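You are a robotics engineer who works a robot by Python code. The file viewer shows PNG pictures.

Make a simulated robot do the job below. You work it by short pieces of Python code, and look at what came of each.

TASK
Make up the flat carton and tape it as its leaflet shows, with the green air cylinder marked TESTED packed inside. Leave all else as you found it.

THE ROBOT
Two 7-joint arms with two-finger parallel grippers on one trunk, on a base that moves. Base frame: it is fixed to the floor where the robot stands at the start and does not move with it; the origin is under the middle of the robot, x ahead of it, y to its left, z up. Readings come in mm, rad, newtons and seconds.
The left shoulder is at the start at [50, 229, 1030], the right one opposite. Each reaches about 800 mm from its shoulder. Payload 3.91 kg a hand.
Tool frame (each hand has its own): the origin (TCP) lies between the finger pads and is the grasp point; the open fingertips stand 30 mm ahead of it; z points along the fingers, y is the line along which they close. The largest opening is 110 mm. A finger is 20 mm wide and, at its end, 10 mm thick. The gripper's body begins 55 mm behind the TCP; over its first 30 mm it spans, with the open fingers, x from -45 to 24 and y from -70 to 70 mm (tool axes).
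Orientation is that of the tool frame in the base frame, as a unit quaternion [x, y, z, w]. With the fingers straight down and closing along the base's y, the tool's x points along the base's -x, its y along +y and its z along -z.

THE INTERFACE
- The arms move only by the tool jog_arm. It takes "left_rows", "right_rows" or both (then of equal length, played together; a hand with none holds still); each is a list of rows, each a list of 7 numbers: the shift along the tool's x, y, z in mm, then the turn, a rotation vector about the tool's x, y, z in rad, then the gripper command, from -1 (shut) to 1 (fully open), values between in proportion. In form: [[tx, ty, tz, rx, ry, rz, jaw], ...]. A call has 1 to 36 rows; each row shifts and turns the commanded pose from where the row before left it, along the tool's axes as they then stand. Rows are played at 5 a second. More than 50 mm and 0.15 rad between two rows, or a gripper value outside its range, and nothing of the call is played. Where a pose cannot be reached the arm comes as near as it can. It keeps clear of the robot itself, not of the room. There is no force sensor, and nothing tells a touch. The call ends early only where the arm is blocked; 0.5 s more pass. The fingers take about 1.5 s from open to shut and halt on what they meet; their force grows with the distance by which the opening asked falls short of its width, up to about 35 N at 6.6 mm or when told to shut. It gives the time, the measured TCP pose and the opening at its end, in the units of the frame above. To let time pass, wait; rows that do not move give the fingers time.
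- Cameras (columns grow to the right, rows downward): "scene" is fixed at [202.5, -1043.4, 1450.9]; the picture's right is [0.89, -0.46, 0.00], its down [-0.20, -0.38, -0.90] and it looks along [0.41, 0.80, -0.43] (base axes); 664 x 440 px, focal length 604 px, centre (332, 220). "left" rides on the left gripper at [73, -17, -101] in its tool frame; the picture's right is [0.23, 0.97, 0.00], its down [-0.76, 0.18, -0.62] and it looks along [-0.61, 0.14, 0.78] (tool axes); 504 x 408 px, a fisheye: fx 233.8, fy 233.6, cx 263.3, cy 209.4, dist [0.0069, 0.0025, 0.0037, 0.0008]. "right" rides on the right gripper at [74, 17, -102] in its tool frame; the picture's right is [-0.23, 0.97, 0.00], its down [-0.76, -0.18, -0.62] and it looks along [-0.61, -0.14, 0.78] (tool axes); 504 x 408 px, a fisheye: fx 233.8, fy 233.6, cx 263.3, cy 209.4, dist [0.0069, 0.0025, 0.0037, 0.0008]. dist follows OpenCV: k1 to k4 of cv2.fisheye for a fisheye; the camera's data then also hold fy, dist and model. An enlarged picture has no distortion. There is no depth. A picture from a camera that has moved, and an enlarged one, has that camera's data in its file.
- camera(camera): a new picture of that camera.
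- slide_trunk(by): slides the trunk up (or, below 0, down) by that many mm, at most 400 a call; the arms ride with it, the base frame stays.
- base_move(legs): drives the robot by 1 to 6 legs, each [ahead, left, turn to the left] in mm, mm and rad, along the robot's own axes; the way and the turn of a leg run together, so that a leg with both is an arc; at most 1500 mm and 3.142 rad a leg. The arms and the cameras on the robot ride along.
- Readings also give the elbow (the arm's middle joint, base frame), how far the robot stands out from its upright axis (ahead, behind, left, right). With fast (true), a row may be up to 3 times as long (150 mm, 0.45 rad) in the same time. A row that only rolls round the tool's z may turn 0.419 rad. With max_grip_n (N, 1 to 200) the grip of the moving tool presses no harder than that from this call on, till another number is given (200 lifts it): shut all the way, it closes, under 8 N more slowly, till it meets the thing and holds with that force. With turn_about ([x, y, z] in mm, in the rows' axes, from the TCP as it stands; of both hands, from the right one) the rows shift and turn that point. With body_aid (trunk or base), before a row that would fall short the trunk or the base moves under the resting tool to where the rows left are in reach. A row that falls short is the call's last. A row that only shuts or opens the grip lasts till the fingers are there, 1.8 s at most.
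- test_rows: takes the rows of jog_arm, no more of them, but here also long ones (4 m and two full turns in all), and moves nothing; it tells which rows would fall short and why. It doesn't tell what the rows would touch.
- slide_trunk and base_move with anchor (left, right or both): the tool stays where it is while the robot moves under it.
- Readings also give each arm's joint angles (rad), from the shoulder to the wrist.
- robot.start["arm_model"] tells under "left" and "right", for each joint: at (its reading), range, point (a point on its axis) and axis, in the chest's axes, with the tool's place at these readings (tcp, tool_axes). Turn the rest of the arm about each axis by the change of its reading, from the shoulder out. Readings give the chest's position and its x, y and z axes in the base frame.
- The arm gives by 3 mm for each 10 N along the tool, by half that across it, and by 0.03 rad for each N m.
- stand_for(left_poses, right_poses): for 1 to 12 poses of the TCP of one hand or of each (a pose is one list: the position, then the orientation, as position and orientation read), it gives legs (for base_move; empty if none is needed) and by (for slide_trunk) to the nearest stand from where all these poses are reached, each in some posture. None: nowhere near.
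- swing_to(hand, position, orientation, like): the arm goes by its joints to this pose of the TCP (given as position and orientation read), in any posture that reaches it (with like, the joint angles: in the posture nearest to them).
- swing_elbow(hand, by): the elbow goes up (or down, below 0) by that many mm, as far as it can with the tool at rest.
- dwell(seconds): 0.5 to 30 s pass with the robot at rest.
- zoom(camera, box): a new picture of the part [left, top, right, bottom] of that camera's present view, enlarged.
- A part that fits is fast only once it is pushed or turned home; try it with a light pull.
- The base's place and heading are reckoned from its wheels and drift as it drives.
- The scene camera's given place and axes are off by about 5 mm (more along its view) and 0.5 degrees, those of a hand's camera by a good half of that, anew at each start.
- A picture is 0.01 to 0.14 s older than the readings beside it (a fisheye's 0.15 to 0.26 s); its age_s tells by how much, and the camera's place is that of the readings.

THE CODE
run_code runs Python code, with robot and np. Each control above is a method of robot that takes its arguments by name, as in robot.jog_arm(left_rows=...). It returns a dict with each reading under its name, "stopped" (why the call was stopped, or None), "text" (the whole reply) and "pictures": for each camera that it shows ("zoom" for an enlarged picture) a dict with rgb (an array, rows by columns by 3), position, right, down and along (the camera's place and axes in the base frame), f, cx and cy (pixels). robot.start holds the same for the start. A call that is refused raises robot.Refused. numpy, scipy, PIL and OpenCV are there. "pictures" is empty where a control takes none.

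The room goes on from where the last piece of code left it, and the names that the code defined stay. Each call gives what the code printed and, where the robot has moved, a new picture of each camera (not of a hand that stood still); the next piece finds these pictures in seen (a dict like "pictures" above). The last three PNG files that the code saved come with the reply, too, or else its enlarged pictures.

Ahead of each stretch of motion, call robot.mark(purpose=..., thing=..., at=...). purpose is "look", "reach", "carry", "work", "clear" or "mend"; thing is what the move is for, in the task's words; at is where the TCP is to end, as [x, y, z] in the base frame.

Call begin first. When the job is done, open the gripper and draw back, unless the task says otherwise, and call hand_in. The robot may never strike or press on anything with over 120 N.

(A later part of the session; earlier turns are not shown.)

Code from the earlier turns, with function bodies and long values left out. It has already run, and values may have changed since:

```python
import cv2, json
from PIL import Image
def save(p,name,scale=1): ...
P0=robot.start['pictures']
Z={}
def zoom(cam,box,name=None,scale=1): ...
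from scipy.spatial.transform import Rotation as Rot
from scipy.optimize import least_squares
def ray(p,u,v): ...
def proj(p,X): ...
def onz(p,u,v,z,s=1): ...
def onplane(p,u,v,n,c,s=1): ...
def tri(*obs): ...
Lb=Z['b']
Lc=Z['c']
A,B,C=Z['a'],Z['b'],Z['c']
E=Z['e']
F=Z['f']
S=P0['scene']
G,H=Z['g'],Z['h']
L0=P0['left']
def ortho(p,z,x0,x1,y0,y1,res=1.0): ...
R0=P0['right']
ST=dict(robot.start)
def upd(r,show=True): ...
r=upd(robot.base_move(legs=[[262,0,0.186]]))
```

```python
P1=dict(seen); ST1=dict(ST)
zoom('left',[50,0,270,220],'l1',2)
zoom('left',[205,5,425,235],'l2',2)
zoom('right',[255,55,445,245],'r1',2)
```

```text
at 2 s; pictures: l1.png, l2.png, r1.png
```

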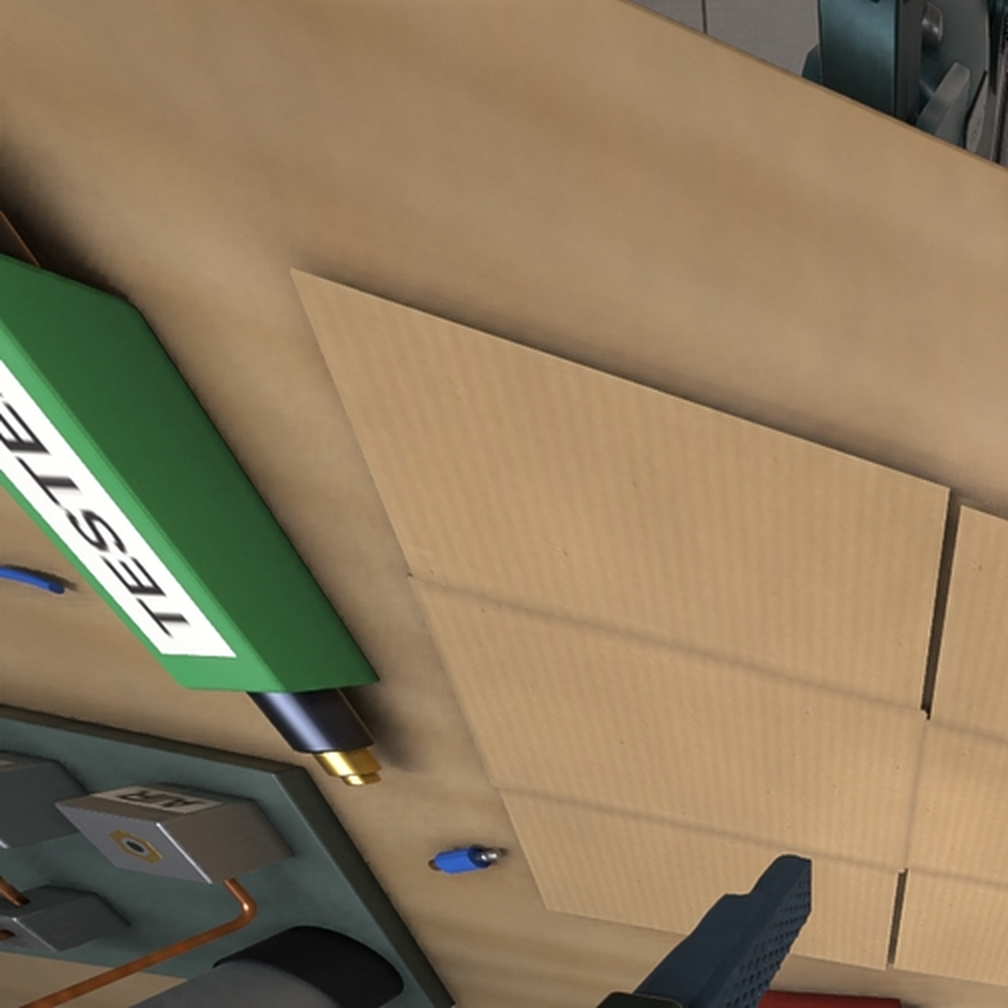

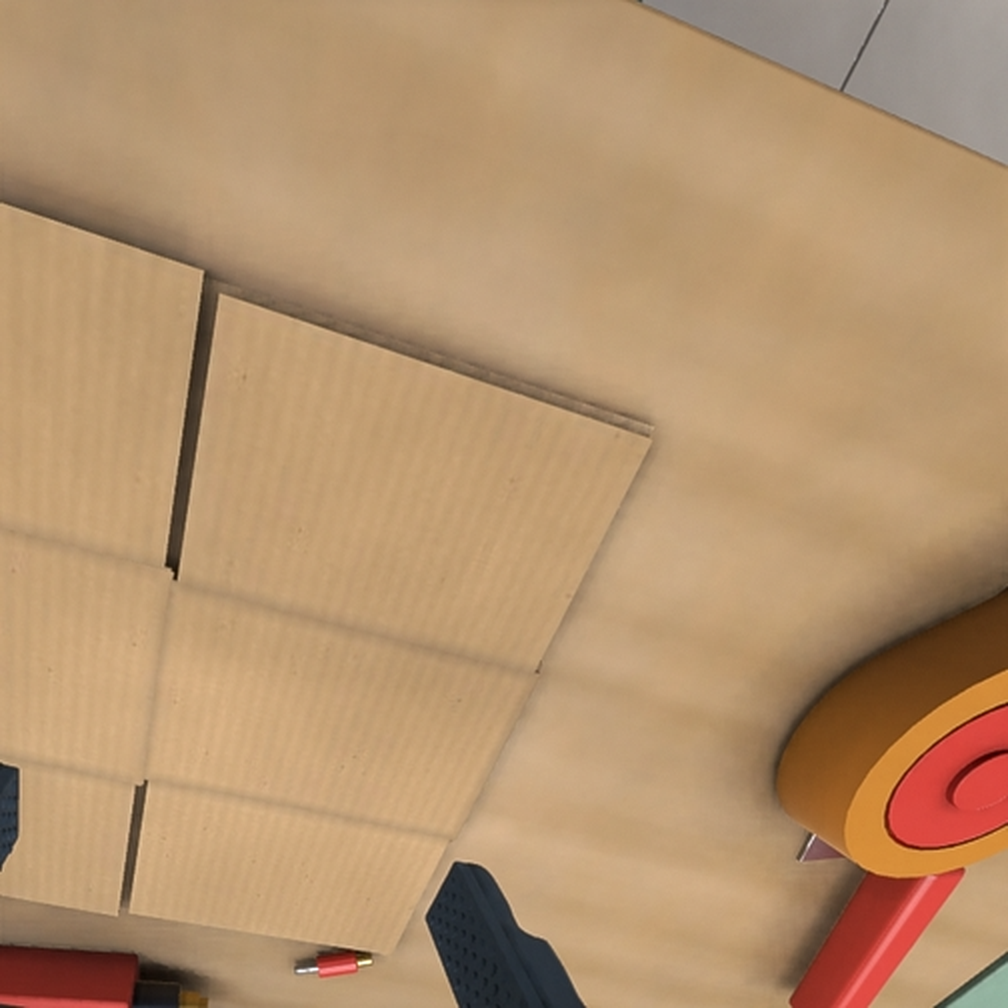

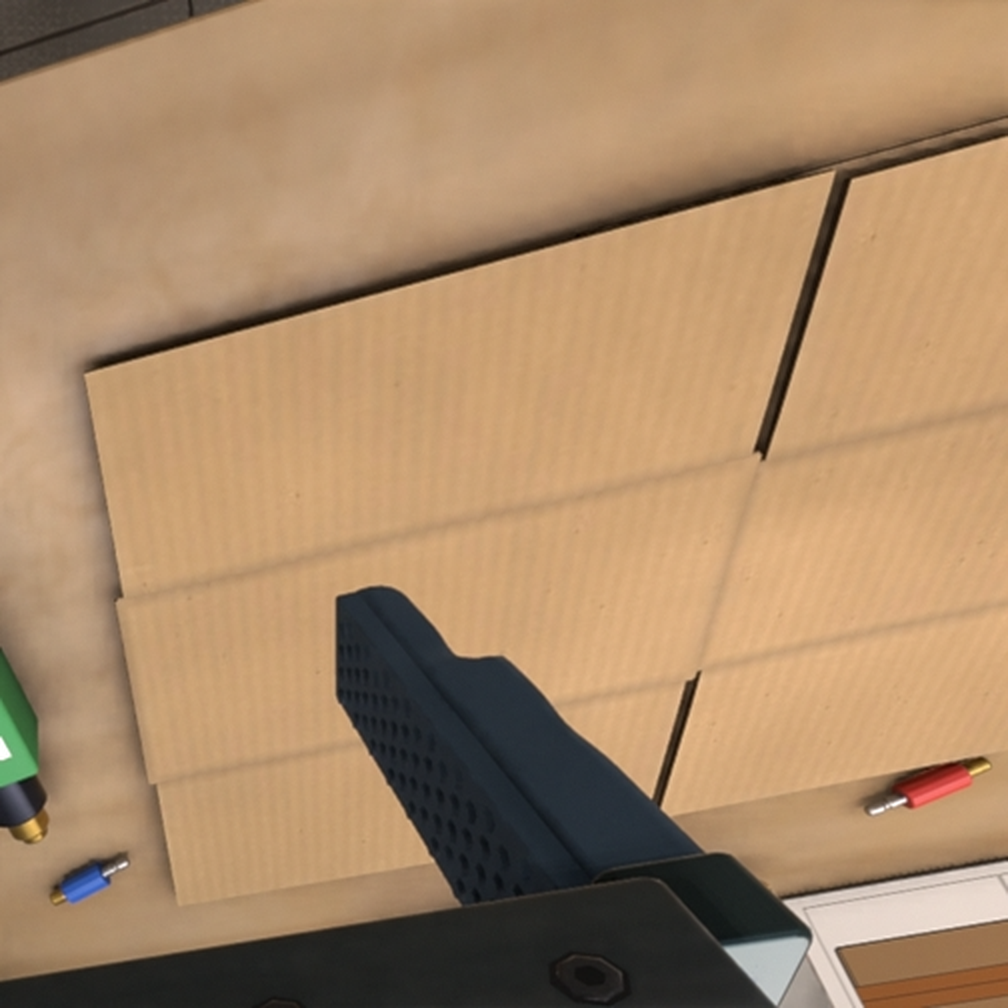

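```python
zoom('left',[400,85,504,250],'l3',2)
zoom('right',[140,85,300,235],'r2',2)
zoom('scene',[295,130,405,230],'s1',1.5)
```

```text
at 2 s; pictures: l3.png, r2.png, s1.png
```

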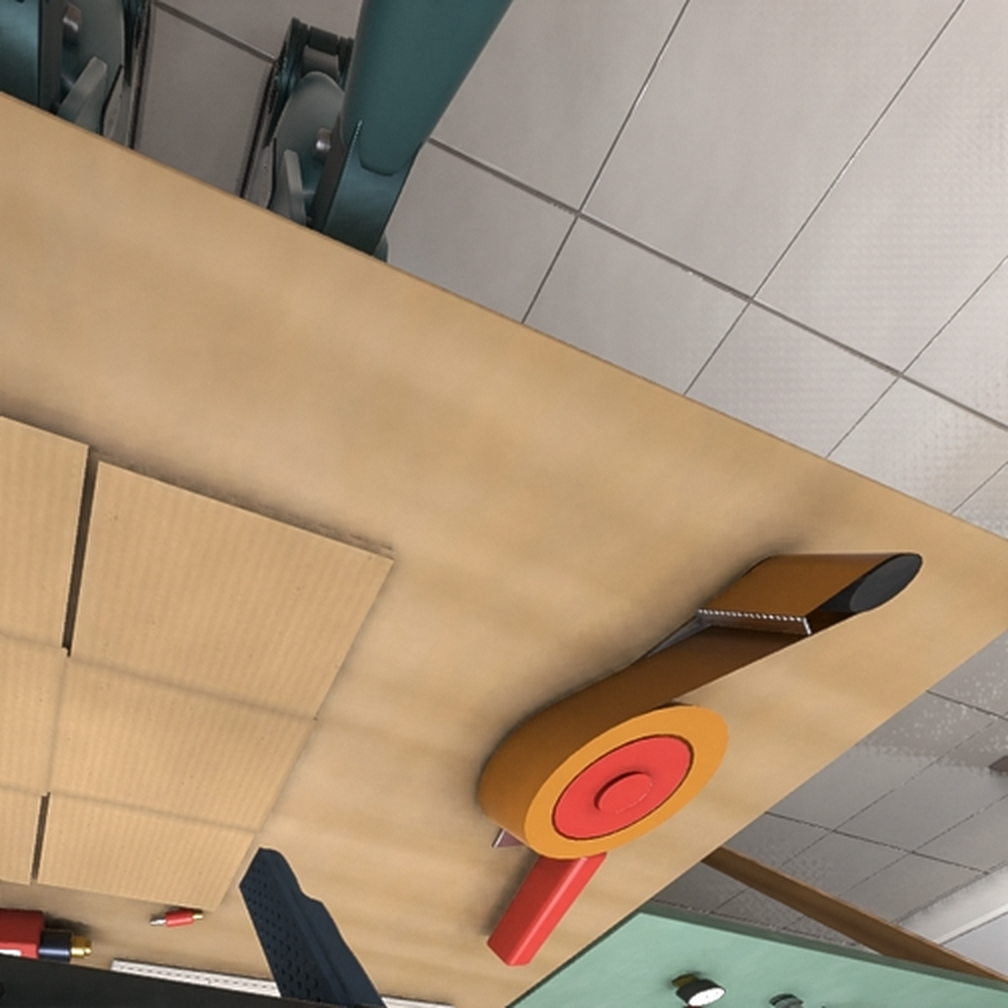

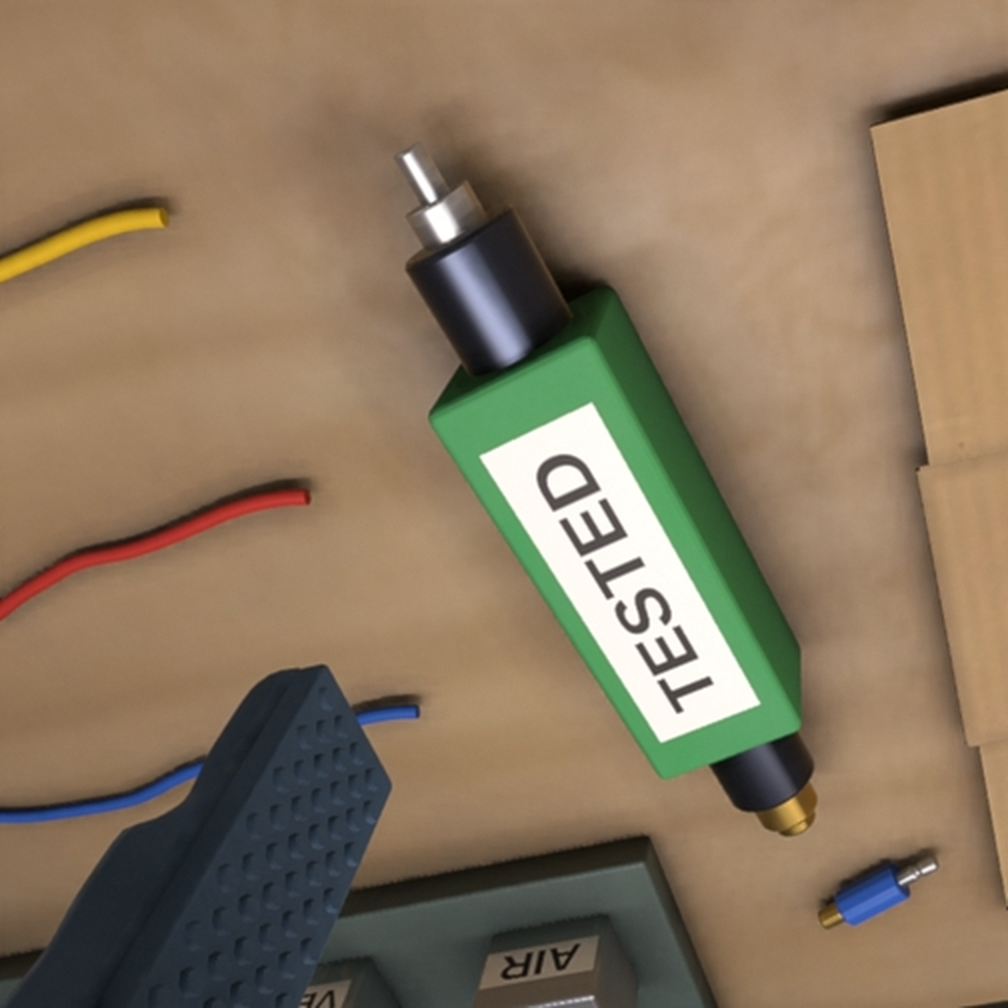

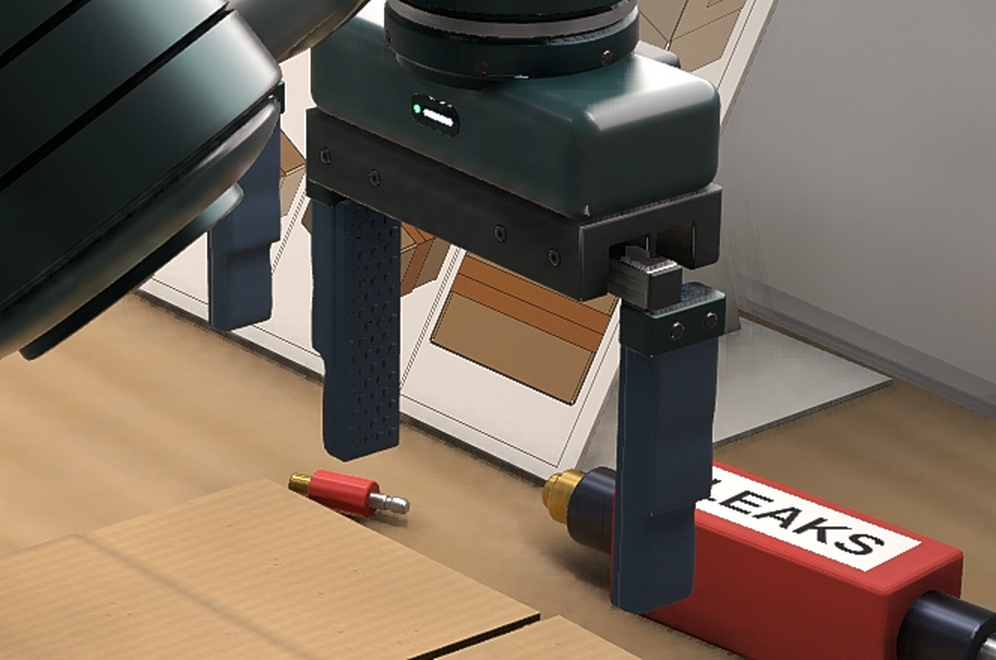

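```python
def pose(st,h): return np.array(st[h+'_position'],float),Rot.from_quat(st[h+'_orientation']).as_matrix()
def tag(p,cam,st,ep):
    q=dict(p);q['cam']=cam;q['ep']=ep
    if cam!='scene': q['tp'],q['tR']=pose(st,cam)
    return q
ST0=robot.start
V=dict(A=tag(A,'scene',0,1),B=tag(B,'scene',0,1),C=tag(C,'scene',0,1),E=tag(E,'scene',0,1),G=tag(G,'scene',0,1),H=tag(H,'scene',0,1),s1=tag(Z['s1'],'scene',0,1),
 Lb=tag(Lb,'left',ST0,0),Lc=tag(Lc,'left',ST0,0),F=tag(F,'left',ST0,0),l1=tag(Z['l1'],'left',ST1,1),l2=tag(Z['l2'],'left',ST1,1),l3=tag(Z['l3'],'left',ST1,1),r1=tag(Z['r1'],'right',ST1,1),r2=tag(Z['r2'],'right',ST1,1))
SC={k:(1.5 if v['cam']=='scene' else 2) for k,v in V.items()}
OBS=dict(FL=[('A',111,241),('Lb',904,490),('l2',652,437)],FLb=[('A',98,259),('Lb',903,477),('l2',655,427)],
 sFl=[('A',470,481),('Lb',514,484),('l1',960,505),('l2',219,293),('r1',850,179)],
 sFr=[('A',472,494),('Lb',501,476),('l1',949,488),('l2',204,270),('r1',835,171)],
 FR=[('B',302,579),('l1',291,268),('r1',85,373),('r2',871,126)],BR=[('C',769,458),('l1',547,909),('r1',178,905)],
 BL=[('E',355,260),('l2',394,953)],sBl=[('E',746,452),('l2',130,912)],sBr=[('E',774,455),('l2',119,915)],
 wFR=[('B',632,445),('l1',408,575),('r1',117,600),('r2',917,469)],wBR=[('B',960,296),('r1',149,783),('r2',969,745)],
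 wFL=[('A',404,147),('l2',540,673)],
 lab1=[('G',217,319),('F',537,564),('r2',593,402)],lab2=[('G',346,378),('F',383,580),('r2',479,456)],lab3=[('G',481,132),('l1',236,657),('r2',761,706)],lab4=[('G',607,186),('l1',164,654),('r2',661,743)],
 red=[('H',377,226),('F',238,481),('r2',308,497)],blue=[('H',521,148),('F',434,724),('r2',418,711),('l1',60,587)],yel=[('H',221,313),('r2',165,217)],
 blade_lo=[('Lc',406,216),('l3',700,611)],blade_hi=[('Lc',574,334),('l3',806,620)],roller=[('Lc',678,269),('l3',886,583)],hub=[('Lc',328,553),('l3',626,795)])
def corr(p,par):
    q=dict(p);c=p['cam'];i={'left':0,'right':6,'scene':12}[c]
    dR=Rot.from_rotvec(par[i:i+3]*1e-3).as_matrix();dt=par[i+3:i+6]
    if c!='scene': dR=p['tR']@dR@p['tR'].T;dt=p['tR']@dt
    pos=np.array(p['position'])+dt
    if p['ep']==0:
        Rb=Rot.from_rotvec([0,0,par[18]*1e-3]).as_matrix();pos=Rb@pos+np.array([par[19],par[20],0]);dR=Rb@dR
    q['position']=pos
    for k in('right','down','along'): q[k]=dR@np.array(p[k])
    return q
FIX=[] # (view,u,v,worldpoint,sigma mm)
def toolpt(st,h,x): p,R=pose(st,h); return p+R@np.array(x,float)
FIX=[('s1',371,454,toolpt(ST1,'right',[0,55,30]),1.5),('s1',660,606,toolpt(ST1,'right',[0,-63,30]),2)]
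for v,h,u,w,x in [('l2','left',455,863,[10,55,30]),('l2','left',426,917,[-10,55,30]),('l1','left',811,860,[10,-55,30]),('l1','left',811,911,[-10,-55,30]),('r1','right',337,597,[10,55,30]),('r1','right',337,697,[-10,55,30]),('r2','right',326,665,[10,-55,30]),('r2','right',391,783,[-10,-55,30])]:
    print(v,x,proj(V[v],toolpt(ST1,h,x))*2,(u,w))
for f in FIX: print(proj(V[f[0]],f[3])*1.5,f[1:3])
def bundle():
    names=list(OBS);X0=np.array([tri(*[(V[v],u,w,SC[v]) for v,u,w in OBS[n]])[0] for n in names])
    sig=np.array([3]*3+[2]*3+[3]*3+[2]*3+[7]*3+[6]*3+[8,6,6.])
    def res(x):
        par=x[:21];X=x[21:].reshape(-1,3);Vc={k:corr(p,par) for k,p in V.items()};out=[par/sig]
        for n,Xn in zip(names,X):
            for v,u,w in OBS[n]: out.append((proj(Vc[v],Xn)[0]*SC[v]-[u,w])/2.0)
        for v,u,w,Xw,s in FIX:
            o,d=ray(Vc[v],u/SC[v],w/SC[v]);out.append(np.cross(d,Xw-o)/s)
        return np.concatenate(out)
    s=least_squares(res,np.r_[np.zeros(21),X0.ravel()],loss='soft_l1')
    print('rms',np.sqrt(np.mean(s.fun**2)),'par',s.x[:21].round(1))
    return s.x[:21],dict(zip(names,s.x[21:].reshape(-1,3)))
PAR,PT=bundle()
TH=0.181;RW=Rot.from_rotvec([0,0,TH]).as_matrix()
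for n,x in PT.items(): print(n,x.round(1),(RW.T@x).round(1))
```

```text
l2 [10, 55, 30] [[465.339 835.608]] (455, 863)
l2 [-10, 55, 30] [[431.678 899.305]] (426, 917)
l1 [10, -55, 30] [[803.738 836.122]] (811, 860)
l1 [-10, -55, 30] [[803.999 894.85 ]] (811, 911)
r1 [10, 55, 30] [[332.066 593.719]] (337, 597)
r1 [-10, 55, 30] [[332.597 697.482]] (337, 697)
r2 [10, -55, 30] [[332.058 656.779]] (326, 665)
r2 [-10, -55, 30] [[400.525 783.609]] (391, 783)
[[431.522 475.24 ]] (371, 454)
[[718.54  621.948]] (660, 606)
rms 0.6964883545636524 par [  0.9   6.6  -0.4   5.6   0.8  -6.2  -1.2  -1.3   2.2  -1.3   0.8   0.6 -12.7  -1.5  -8.2   6.5   0.7   4.2   1.8   5.8  -2. ]
FL [594.1 246.6 784.1] [628.8 135.7 784.1]
FLb [590.3 246.8 779.6] [625.1 136.5 779.6]
sFl [625.8  74.3 790.7] [629.  -39.5 790.7]
sFr [623.2  67.5 791.3] [625.1 -45.8 791.3]
FR [ 669.3 -183.4  791.2] [ 625.4 -300.9  791.2]
BR [ 948.6 -132.1  791.5] [ 909.3 -300.7  791.5]
BL [867.9 298.8 782.4] [907.5 137.7 782.4]
sBl [897.5 124.8 790.8] [905.3 -38.8 790.8]
sBr [902.7 119.1 791.1] [909.4 -45.3 791.1]
wFR [ 759.3 -170.5  790.9] [ 716.2 -304.4  790.9]
wBR [ 859.2 -152.1  792. ] [ 817.8 -304.3  792. ]
wFL [683.2 267.  782.7] [720.1 139.7 782.7]
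lab1 [ 721.7 -257.4  828.5] [ 663.6 -383.1  828.5]
lab2 [ 734.  -289.1  828.5] [ 670.  -416.5  828.5]
lab3 [ 815.  -220.6  828.8] [ 762.  -363.8  828.8]
lab4 [ 827.5 -252.3  828.4] [ 768.6 -397.1  828.4]
red [ 760.4 -356.5  785.5] [ 683.8 -487.6  785.5]
blue [ 839.2 -342.   785. ] [ 763.9 -487.5  785. ]
yel [ 681.5 -371.2  784.9] [ 603.5 -487.8  784.9]
blade_lo [536.1 443.1 780.8] [607.1 339.4 780.8]
blade_hi [536.7 447.5 835.5] [608.5 343.6 835.5]
roller [512.5 458.9 832.7] [586.7 359.1 832.7]
hub [635.8 461.3 834.3] [708.5 339.3 834.3]
at 2 s; pictures: none, as the robot has not moved
```

```python
for v,h,u,w,x in [('l2','left',455,863,[9.5,55,29.5]),('l2','left',426,917,[-9.5,55,29.5]),('l1','left',811,860,[9.5,-55,29.5]),('l1','left',811,911,[-9.5,-55,29.5]),('r1','right',337,597,[9.5,55,29.5]),('r1','right',337,697,[-9.5,55,29.5]),('r2','right',326,665,[9.5,-55,29.5]),('r2','right',391,783,[-9.5,-55,29.5])]:
    FIX.append((v,u,w,toolpt(ST1,h,x),0.8))
PAR,PT=bundle()
for n,x in PT.items(): print(n,(RW.T@x).round(1))
# ---- work frame helpers (u ahead, v left, z up) ----
def toW(p):
    q=dict(p);q['position']=RW.T@np.array(p['position'])
    for k in('right','down','along'): q[k]=RW.T@np.array(p[k])
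    return q
def cal(p,cam): return toW(corr(tag(p,cam,ST,1),PAR))
def zz(cam,box,name,scale=None):
    scale=scale or (1.5 if cam=='scene' else 2)
    p=robot.zoom(camera=cam,box=[int(round(b)) for b in box])['pictures']['zoom']
    q=cal(p,cam);im=Image.fromarray(p['rgb']);im=im.resize((int(im.width*scale),int(im.height*scale)),Image.LANCZOS)
    q['rgb']=np.array(im);q['f']=p['f']*scale;q['cx']=p['cx']*scale;q['cy']=p['cy']*scale
    im.save(name+'.png');Z[name]=q;return q
def cam(c): return cal(robot.camera(camera=c)['pictures'][c],c)
def wpose(h): p,R=pose(ST,h); return RW.T@p,RW.T@R
AM=robot.start['arm_model']
def fk(h,q,full=False):
    m=AM[h];R=np.eye(3);t=np.zeros(3);pts=[];axs=[]
    for i in range(7):
        a=np.array(m['axis'][i]);a=a/np.linalg.norm(a);p=np.array(m['point'][i]);pts.append(R@p+t);axs.append(R@a)
        Ri=Rot.from_rotvec(a*(q[i]-m['at'][i])).as_matrix()
        t=t+R@(p-Ri@p);R=R@Ri
    P=R@np.array(m['tcp'])+t;Rt=R@np.array(m['tool_axes']).T
    c=RW.T@np.array(ST['chest position']);Rc=RW.T@np.array(ST['chest axes']).T
    if full: return c+Rc@P,Rc@Rt,[c+Rc@x for x in pts],[Rc@x for x in axs]
    return c+Rc@P,Rc@Rt
for h in('left','right'): print(fk(h,ST[h+'_joint angles']),wpose(h))
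print(RW.T@np.array(ST['chest position']))
```

```text
rms 0.6837547124746411 par [  3.6   5.3  -1.2   7.3  -1.3  -3.5   0.7  -0.7   1.8  -1.    0.1   2.2 -15.7  -0.5  -8.4   8.3   5.2   4.5   1.    8.1  -1.2]
FL [627.6 131.5 783.4]
FLb [624.  132.4 778.9]
sFl [628.  -42.3 790.3]
sFr [624.2 -48.5 790.9]
FR [ 624.6 -302.2  791.2]
BR [ 907.2 -302.1  791.2]
BL [905.5 134.3 781. ]
sBl [903.1 -41.5 789.8]
sBr [907.2 -48.  790.2]
wFR [ 715.  -305.7  790.9]
wBR [ 816.2 -305.5  791.7]
wFL [718.4 135.5 782. ]
lab1 [ 662.6 -383.9  828.5]
lab2 [ 669.1 -417.1  828.5]
lab3 [ 760.6 -364.7  828.7]
lab4 [ 767.1 -397.9  828.3]
red [ 682.8 -488.   786. ]
blue [ 762.5 -488.   785.5]
yel [ 602.9 -488.2  785.4]
blade_lo [606.  333.5 779.7]
blade_hi [607.3 337.8 833.9]
roller [585.7 353.1 831.1]
hub [706.5 333.5 832.9]
(array([745.559,  -6.681, 987.392]), array([[-1.   ,  0.004,  0.001],
       [ 0.004,  1.   , -0.001],
       [-0.001, -0.001, -1.   ]])) (array([745.774,  -7.268, 986.5  ]), array([[-1.   ,  0.003,  0.   ],
       [ 0.003,  1.   ,  0.   ],
       [ 0.   ,  0.   , -1.   ]]))
(array([ 640.53 , -326.842, 1039.938]), array([[-1.   ,  0.002,  0.001],
       [ 0.002,  1.   ,  0.002],
       [-0.001,  0.002, -1.   ]])) (array([ 639.829, -327.325, 1040.4  ]), array([[-1.   ,  0.001,  0.   ],
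       [ 0.001,  1.   ,  0.   ],
       [ 0.   ,  0.   , -1.   ]]))
[ 267.272  -24.411 1030.4  ]
at 2 s; pictures: none, as the robot has not moved
```

```python
from scipy.spatial.transform import Slerp
from scipy.interpolate import PchipInterpolator
TZ=776.
CMD={h:[*wpose(h),110.] for h in('left','right')}
def Rzy(z,y):
    z=np.array(z,float);z/=np.linalg.norm(z);y=np.array(y,float);y-=z*(y@z);y/=np.linalg.norm(y);return np.stack([np.cross(y,z),y,z],1)
def rot(ax,deg): return Rot.from_rotvec(np.radians(deg)*np.array(ax,float)/np.linalg.norm(ax)).as_matrix()
U_,V_,Z_=np.eye(3)
DOWN=Rzy([0,0,-1],[0,1,0])
def at(pt,R,off,g): return [np.array(pt,float)-R@np.array(off,float),R,float(g)]
def ang(Ra,Rb): return np.linalg.norm(Rot.from_matrix(Ra.T@Rb).as_rotvec())
def lerp(a,b,t): return [a[0]+(b[0]-a[0])*t,a[1]@Rot.from_rotvec(Rot.from_matrix(a[1].T@b[1]).as_rotvec()*t).as_matrix(),a[2]+(b[2]-a[2])*t]
def path(h,wps,mm=35,rad=.12,n=None,smooth=True,start=None):
    W=[start or CMD[h]]+list(wps)
    c=[0]
    for a,b in zip(W,W[1:]): c.append(c[-1]+max(np.linalg.norm(a[0]-b[0])/mm,ang(a[1],b[1])/rad,abs(a[2]-b[2])/20,1e-3))
    c=np.array(c);N=n or int(np.ceil(c[-1]-1e-6))
    f=PchipInterpolator(c,np.array([w[0] for w in W])) if smooth and len(W)>2 else None
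    out=[]
    for s in np.linspace(0,c[-1],N+1)[1:]:
        i=min(np.searchsorted(c,s-1e-9)-1,len(W)-2);i=max(i,0);q=lerp(W[i],W[i+1],(s-c[i])/(c[i+1]-c[i]))
        if f is not None: q[0]=f(s)
        out.append(q)
    return out
def rows_of(start,P):
    out=[];a=start
    for b in P:
        out.append([*map(float,a[1].T@(b[0]-a[0])),*map(float,Rot.from_matrix(a[1].T@b[1]).as_rotvec()),float(np.clip(b[2]/55-1,-1,1))]);a=b
    return out
def both(wl,wr,**k):
    n=max(len(path('left',wl,**k)),len(path('right',wr,**k)));return path('left',wl,n=n,**k),path('right',wr,n=n,**k)
def report():
    for h in('left','right'):
        p,R=wpose(h);c=CMD[h]
        print(h,p.round(1),'err',(p-c[0]).round(1),'rot',(Rot.from_matrix(R@c[1].T).as_rotvec()).round(3),'gap',ST[h+'_finger_gap'],'q',np.round(ST[h+'_joint angles'],2),'elb',(RW.T@np.array(ST[h+'_elbow'])).round(0))
def pad(L,R):
    if L and R:
        n=max(len(L),len(R));L=L+[L[-1]]*(n-len(L));R=R+[R[-1]]*(n-len(R))
    return L,R
def test(L=None,R=None):
    L,R=pad(L,R);k={}
    for h,P in(('left',L),('right',R)):
        if P:
            if len(P)>36: P=[P[int(round(i))] for i in np.linspace(0,len(P)-1,36)]
            k[h+'_rows']=rows_of(CMD[h],P)
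    print(robot.test_rows(**k)['text'])
def go(L=None,R=None,rep=True,**kw):
    L,R=pad(L,R);n=len(L or R)
    for i in range(0,n,36):
        k={h+'_rows':rows_of(CMD[h],P[i:i+36]) for h,P in(('left',L),('right',R)) if P}
        r=upd(robot.jog_arm(**k,**kw))
        for h,P in(('left',L),('right',R)):
            if P: CMD[h]=list(P[i:i+36][-1])
        bad=r.get('stopped') or any(np.linalg.norm(wpose(h)[0]-CMD[h][0])>15 for h in CMD)
        if bad:
            print(r['text']);report()
            for h in CMD: CMD[h]=[*wpose(h),CMD[h][2]]
            return False
    if rep: report()
    return True
def mark(purpose,thing,p): robot.mark(purpose=purpose,thing=thing,at=[round(float(x),1) for x in RW@np.array(p[0] if isinstance(p,list) and len(p)==3 and np.ndim(p[1])==2 else p,float)])
RL=rot(U_,-40)@DOWN; RR=rot(U_,22)@DOWN
print(RL[:,2],RR[:,2])
UC=758
wl=[at([UC,150,880],rot(U_,-32)@DOWN,[0,0,30],0),at([UC,148,TZ+16],RL,[0,0,30],0)]
wr=[at([UC-5,-318,870],RR,[0,-55,30],110),at([UC-5,-311,TZ+14],RR,[0,-55,30],110)]
L,R=both(wl,wr);print(len(L));test(L,R)
```

```text
[ 0.    -0.643 -0.766] [ 0.     0.375 -0.927]
9
every row is in reach
at 2 s; pictures: scene
```

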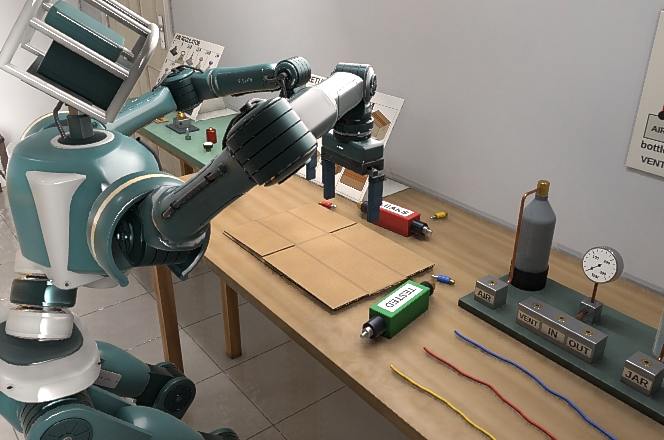

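```python
mark('reach','flat carton',wr[-1])
go(L,R)
zz('left',[150,70,380,290],'a');zz('right',[90,110,270,290],'b');zz('scene',[330,230,440,320],'c')
```

```text
left [759.2 168.  814.8] err [ 1.2  0.7 -0.2] rot [ 0.001 -0.001 -0.002] gap 0.0 q [ 1.22  0.96 -1.3   1.6  -1.17  1.18 -2.65] elb [502. 447. 967.]
right [ 753.7 -270.4  837.2] err [ 0.7  0.8 -1.2] rot [-0.002 -0.003  0.002] gap 110.0 q [-1.01  2.32  0.7   1.64 -0.8   0.96 -2.78] elb [ 509. -471. 1135.]
at 4 s; pictures: scene, right, left, a.png, b.png, c.png
```

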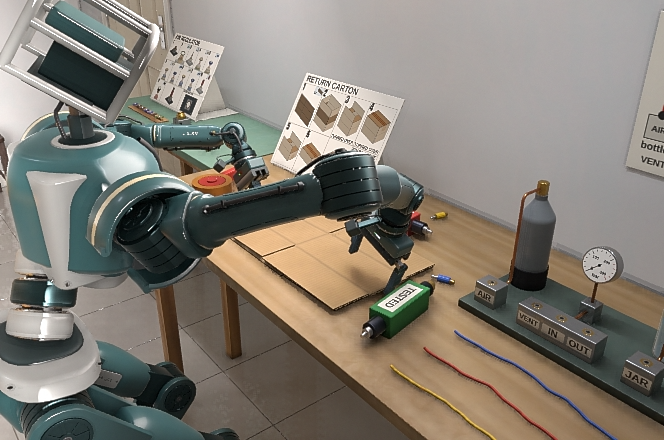

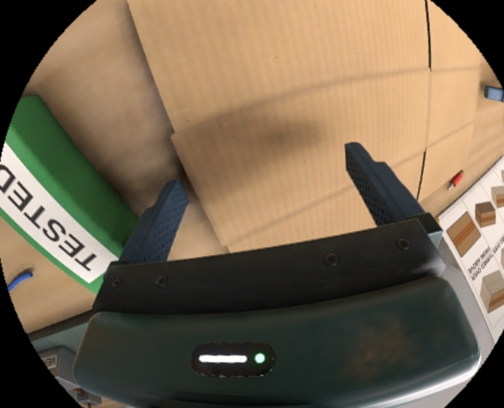

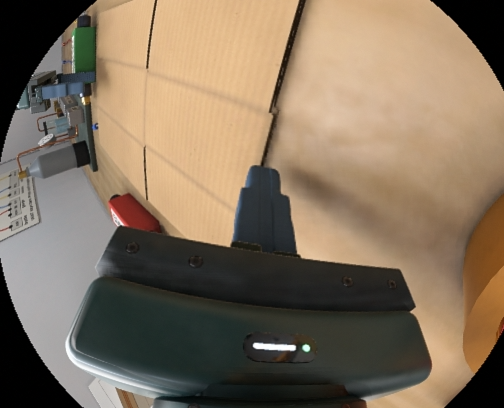

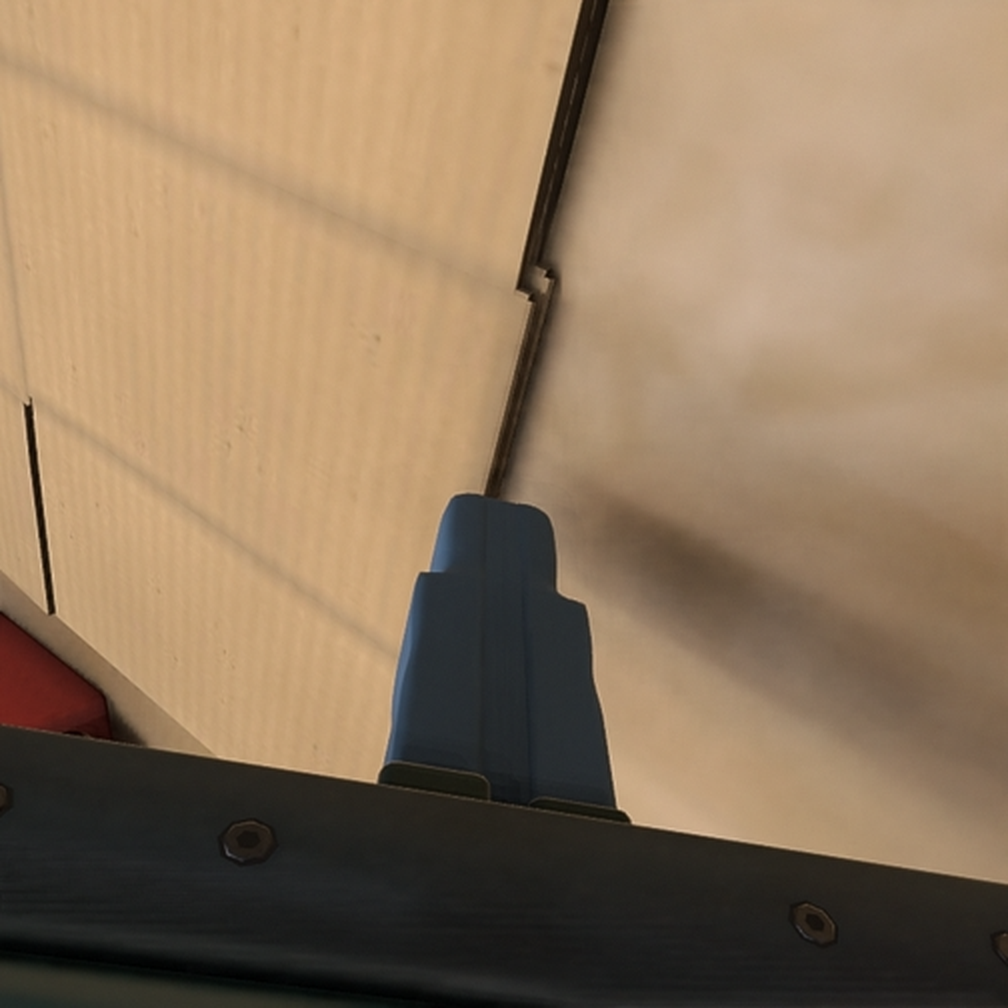

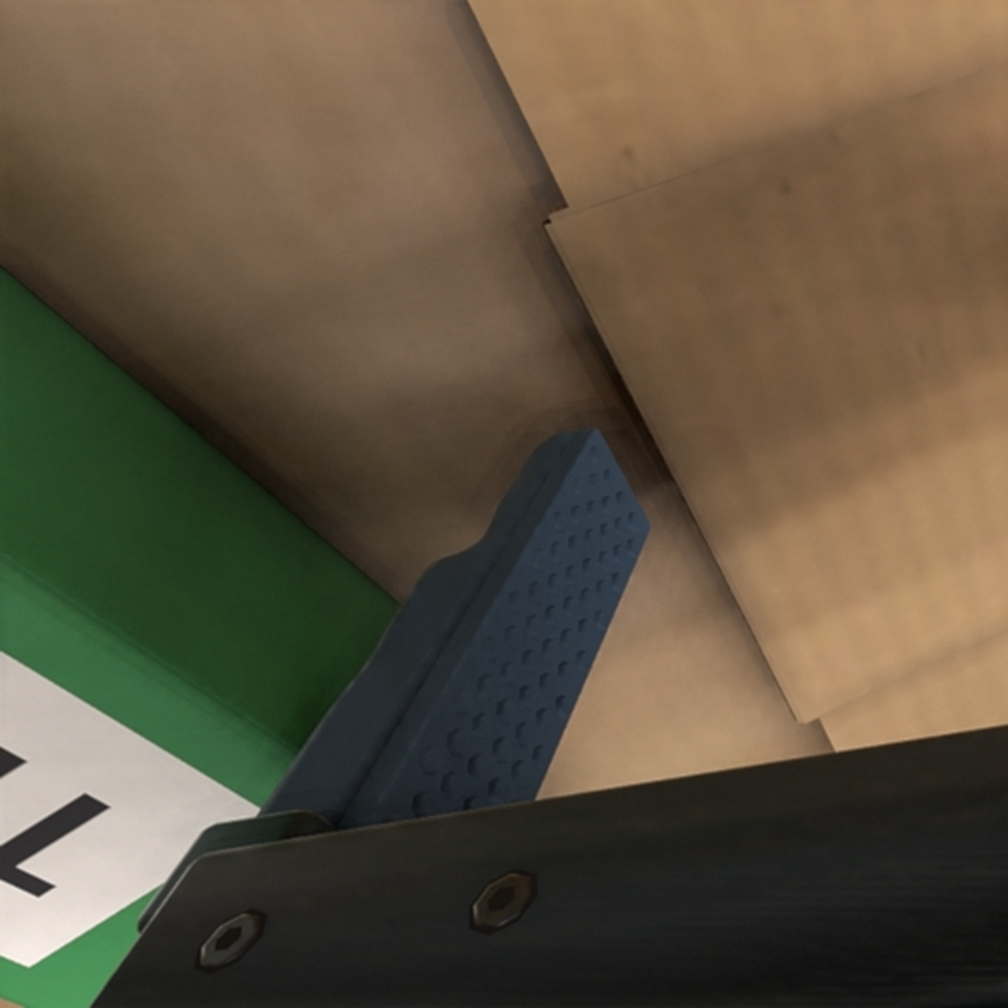

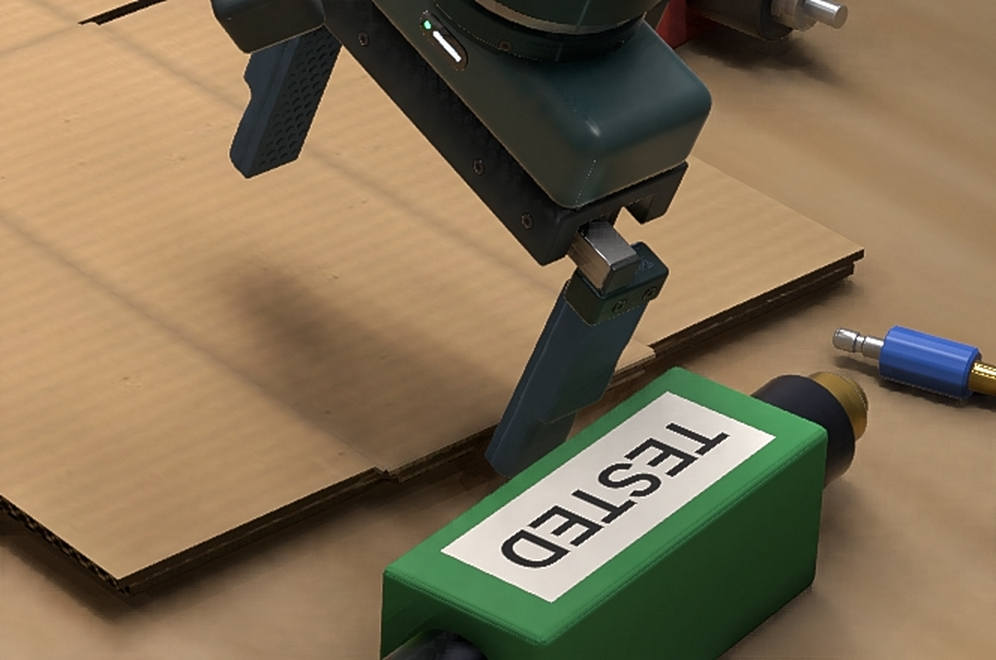

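```python
RAW={}
def zz(cam,box,name,scale=None):
    scale=scale or (1.5 if cam=='scene' else 2)
    p=robot.zoom(camera=cam,box=[int(round(b)) for b in box])['pictures']['zoom']
    im=Image.fromarray(p['rgb']);im=im.resize((int(im.width*scale),int(im.height*scale)),Image.LANCZOS)
    p=dict(p);p['rgb']=np.array(im);p['f']*=scale;p['cx']*=scale;p['cy']*=scale
    RAW[name]=tag(p,cam,ST,1);q=cal(p,cam)
    im.save(name+'.png');Z[name]=q;return q
zz('left',[150,70,380,290],'a');zz('right',[90,110,270,290],'b');zz('scene',[330,230,440,320],'c')
for k,n in(('a','l4'),('b','r4'),('c','s4')): V[n]=RAW[k];SC[n]=1
OBS['wFL']+=[('l4',529,301)];OBS['wFR']+=[('r4',548,224),('s4',386,472)];OBS['wBR']+=[('r4',800,722),('s4',653,351)]
OBS['sBl']+=[('l4',54,613)]
FIX.append(('s4',272,169,toolpt(ST,'right',[0,55,29.5]),1.))
PAR,PT=bundle()
for n,x in PT.items(): print(n,(RW.T@x).round(1))
zz('left',[400,150,504,400],'a')
zz('left',[30,0,200,200],'b')
zz('right',[420,40,504,150],'c')
```

```text
rms 0.8149008594272339 par [  2.    7.2  -2.    7.7  -1.5  -4.5   0.4   3.8   0.4  -1.7  -0.    1.5 -16.    2.9  -6.4  11.7   4.9   6.1   2.4   7.7  -2.7]
FL [626.4 132.3 783.4]
FLb [622.7 133.1 778.9]
sFl [626.9 -42.1 790.6]
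sFr [623.  -48.4 791.2]
FR [ 623.7 -302.1  791.5]
BR [ 906.  -301.6  790.8]
BL [904.4 135.7 780. ]
sBl [900.9 -41.6 789.5]
sBr [905.9 -47.4 789.7]
wFR [ 714.  -305.3  790.9]
wBR [ 815.  -305.2  791.2]
wFL [716.6 136.1 781.7]
lab1 [ 662.  -383.7  828.6]
lab2 [ 668.4 -417.   828.6]
lab3 [ 759.8 -364.5  828.7]
lab4 [ 766.3 -397.6  828.3]
red [ 682.2 -487.7  785.9]
blue [ 761.8 -487.5  785.3]
yel [ 602.2 -488.2  785.9]
blade_lo [604.5 334.9 780. ]
blade_hi [605.9 339.2 834.3]
roller [584.1 354.5 831.7]
hub [705.5 335.2 833.1]
at 4 s; pictures: a.png, b.png, c.png
```

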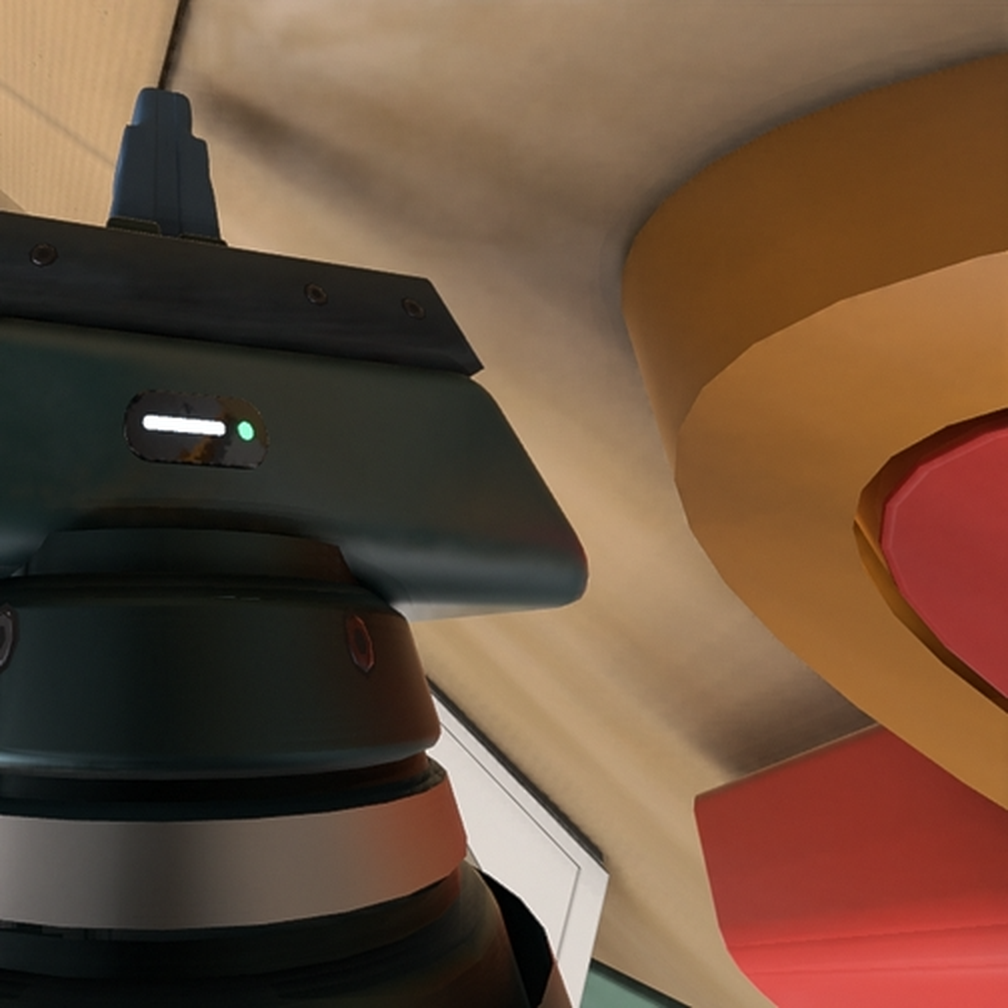

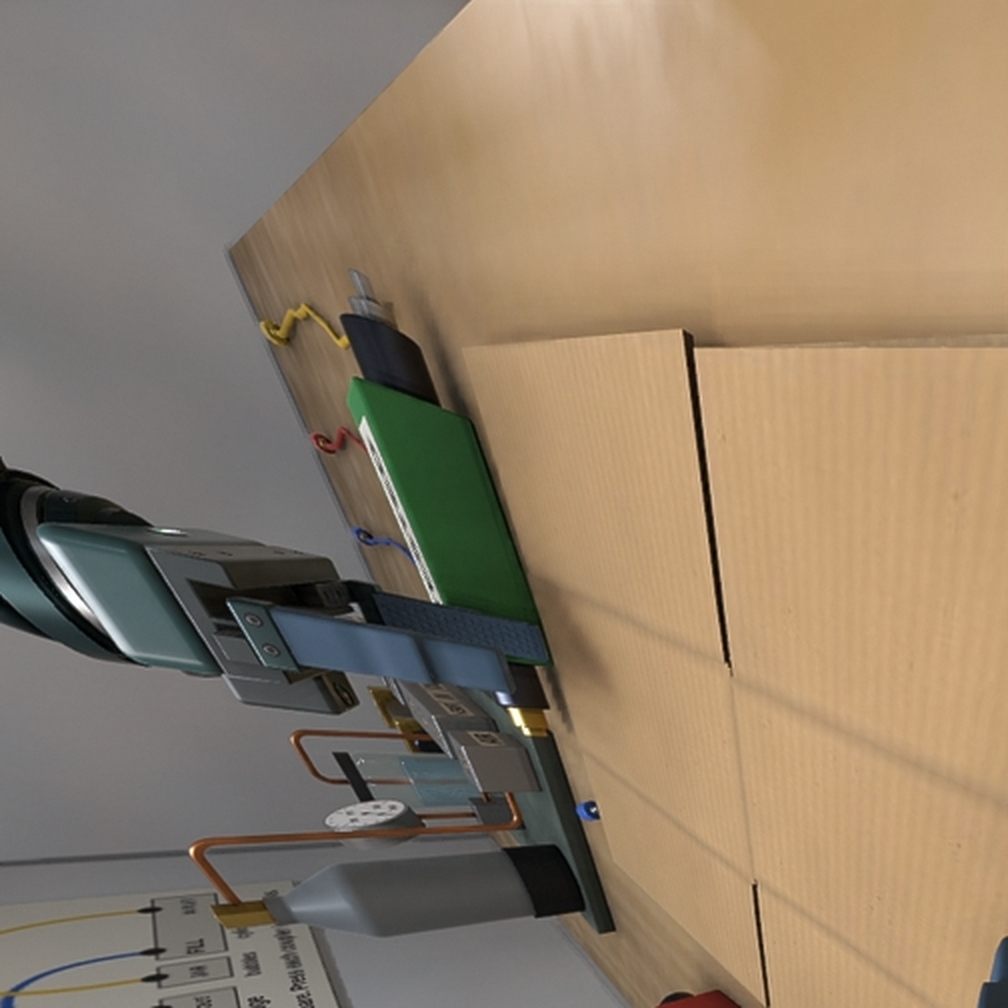

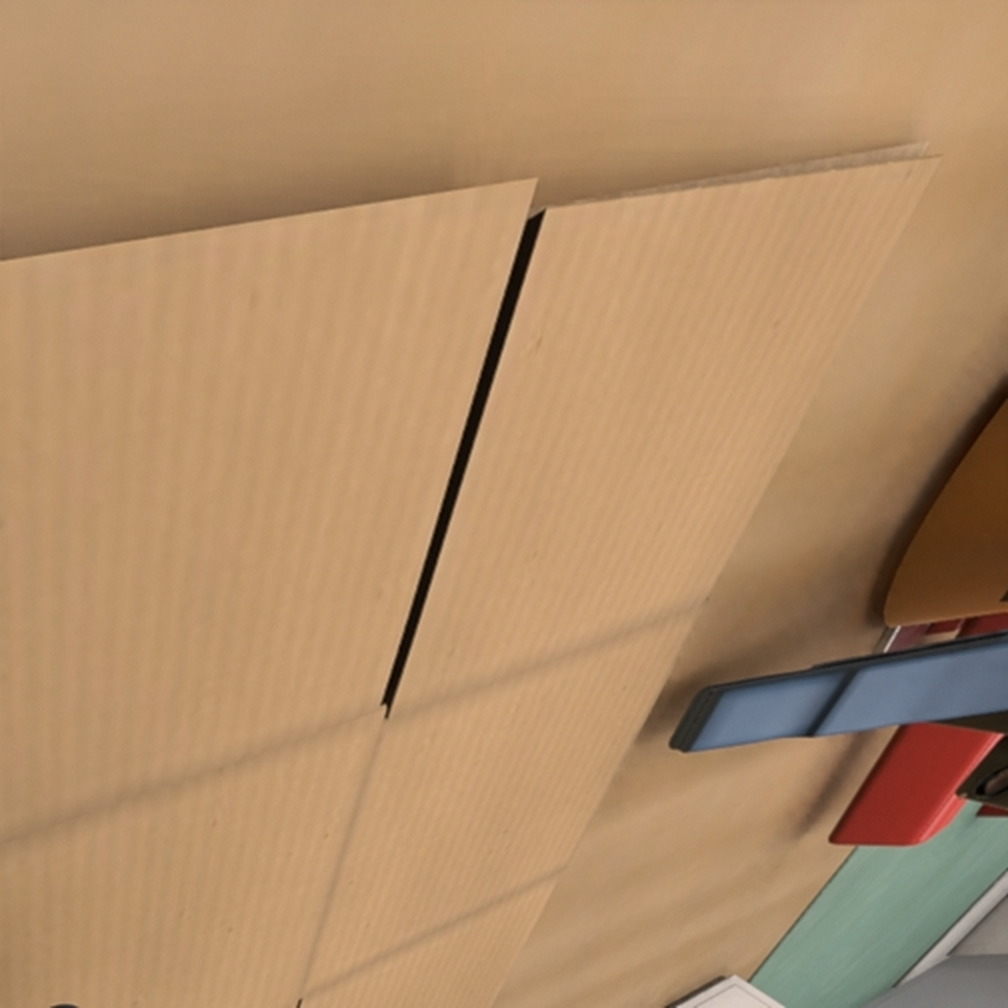

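```python
def cage(th):
    t=np.radians(th)
    vA=np.interp(th,[0,35,90,130],[136.5,136.5,128,122])
    vB=vA-np.interp(th,[0,90],[259,262])
    Cc=np.array([UC-5,vB-181*np.cos(t),TZ+1+182*np.sin(t)])
    al=np.interp(th,[2.5,10,50,90,130],[22,22,40,44,50]);a=np.radians(al)
    d=np.interp(th,[2.5,8,20,50,90],[5,12,25,38,42])
    R=rot(U_,al)@DOWN
    if th<=90-al: Tr=Cc+d*R[:,2]
    else: Tr=Cc+d*np.array([0,np.cos(t),-np.sin(t)])
    g=np.clip((Cc[2]+np.interp(th,[0,30,90],[14,12,6])-Tr[2])/np.sin(a),60,110) if th>8 else 110
    g=max(g,np.interp(th,[8,30],[110,60]))
    return at(Tr,R,[0,-g/2,30],g)
for th in(2.5,6,10,20,30,45,60,75,90,105):
    c=cage(th);print(th,c[0].round(1),round(c[2]),(c[0]+c[1]@[0,-c[2]/2,30]).round(1))
LB=at([UC,135.5,TZ+8],RL,[0,0,30],0)
mark('reach','flat carton',cage(2.5))
L,R=both([at([UC,141,TZ+8],RL,[0,0,30],0),LB],[at([UC-5,-308,TZ+5],RR,[0,-55,30],110),cage(2.5)],mm=6)
go(L,R)
mark('work','open the flat carton',cage(45))
R=[cage(t) for t in(3.5,5,7,10,14,19,25,31,38,45)]
go(None,R)
```

```text
2.5 [ 753.  -261.8  828.7] 110 [ 753.  -301.5  780.3]
6 [ 753.  -259.4  835.7] 110 [ 753.  -299.2  787.3]
10 [ 753.  -258.1  843. ] 105 [ 753.  -295.8  795.5]
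20 [ 753.  -258.5  862.2] 83 [ 753.  -282.1  816.9]
30 [ 753.  -249.7  887.1] 72 [ 753.  -265.1  842.9]
45 [ 753.  -224.9  920.5] 63 [ 753.  -231.6  877.4]
60 [ 753.  -194.4  944.9] 65 [ 753.  -199.4  900.8]
75 [ 753.  -162.4  959.1] 69 [ 753.  -167.5  913.7]
90 [ 753.  -130.   962.6] 69 [ 753. -134.  917.]
105 [753.  -99.7 956.3] 64 [ 753.  -100.3  912.2]
left [758.3 156.6 808.6] err [0.3 1.8 1.6] rot [ 0.008 -0.001  0.   ] gap 0.0 q [ 1.21  0.94 -1.31  1.6  -1.19  1.16 -2.63] elb [505. 442. 965.]
right [ 754.5 -264.3  831.6] err [ 1.5 -2.6  2.9] rot [-0.021 -0.005  0.001] gap 110.0 q [-1.02  2.34  0.69  1.64 -0.81  0.94 -2.76] elb [ 518. -468. 1134.]
left [759.9 158.3 811.9] err [1.9 3.5 4.9] rot [-0.002 -0.006  0.007] gap 0.0 q [ 1.21  0.94 -1.3   1.6  -1.18  1.16 -2.63] elb [507. 443. 964.]
right [ 753.6 -223.2  920.2] err [ 0.6  1.7 -0.3] rot [-0.004  0.003 -0.002] gap 63.5 q [-0.98  2.26  0.86  1.63 -0.57  1.04 -2.82] elb [ 498. -483. 1135.]
at 8 s; pictures: scene, right, left
```

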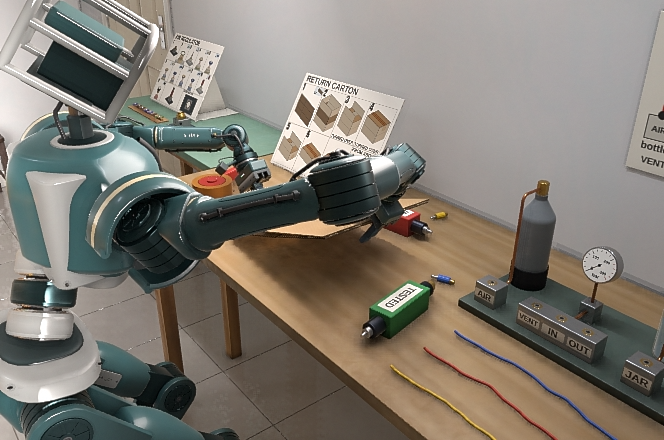

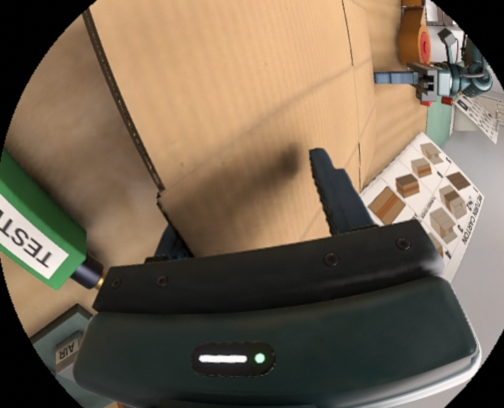

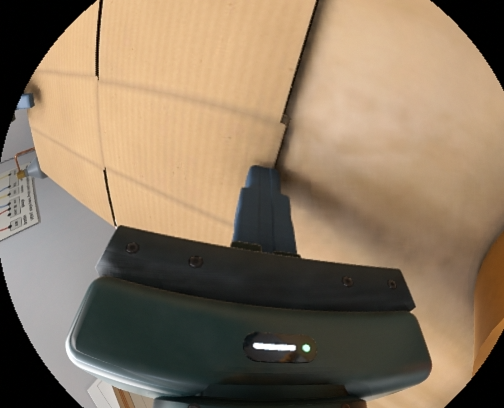

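```python
zz('left',[170,60,370,260],'a');zz('right',[320,10,460,150],'b');zz('scene',[215,170,440,275],'c')
```

```text
at 8 s; pictures: a.png, b.png, c.png
```

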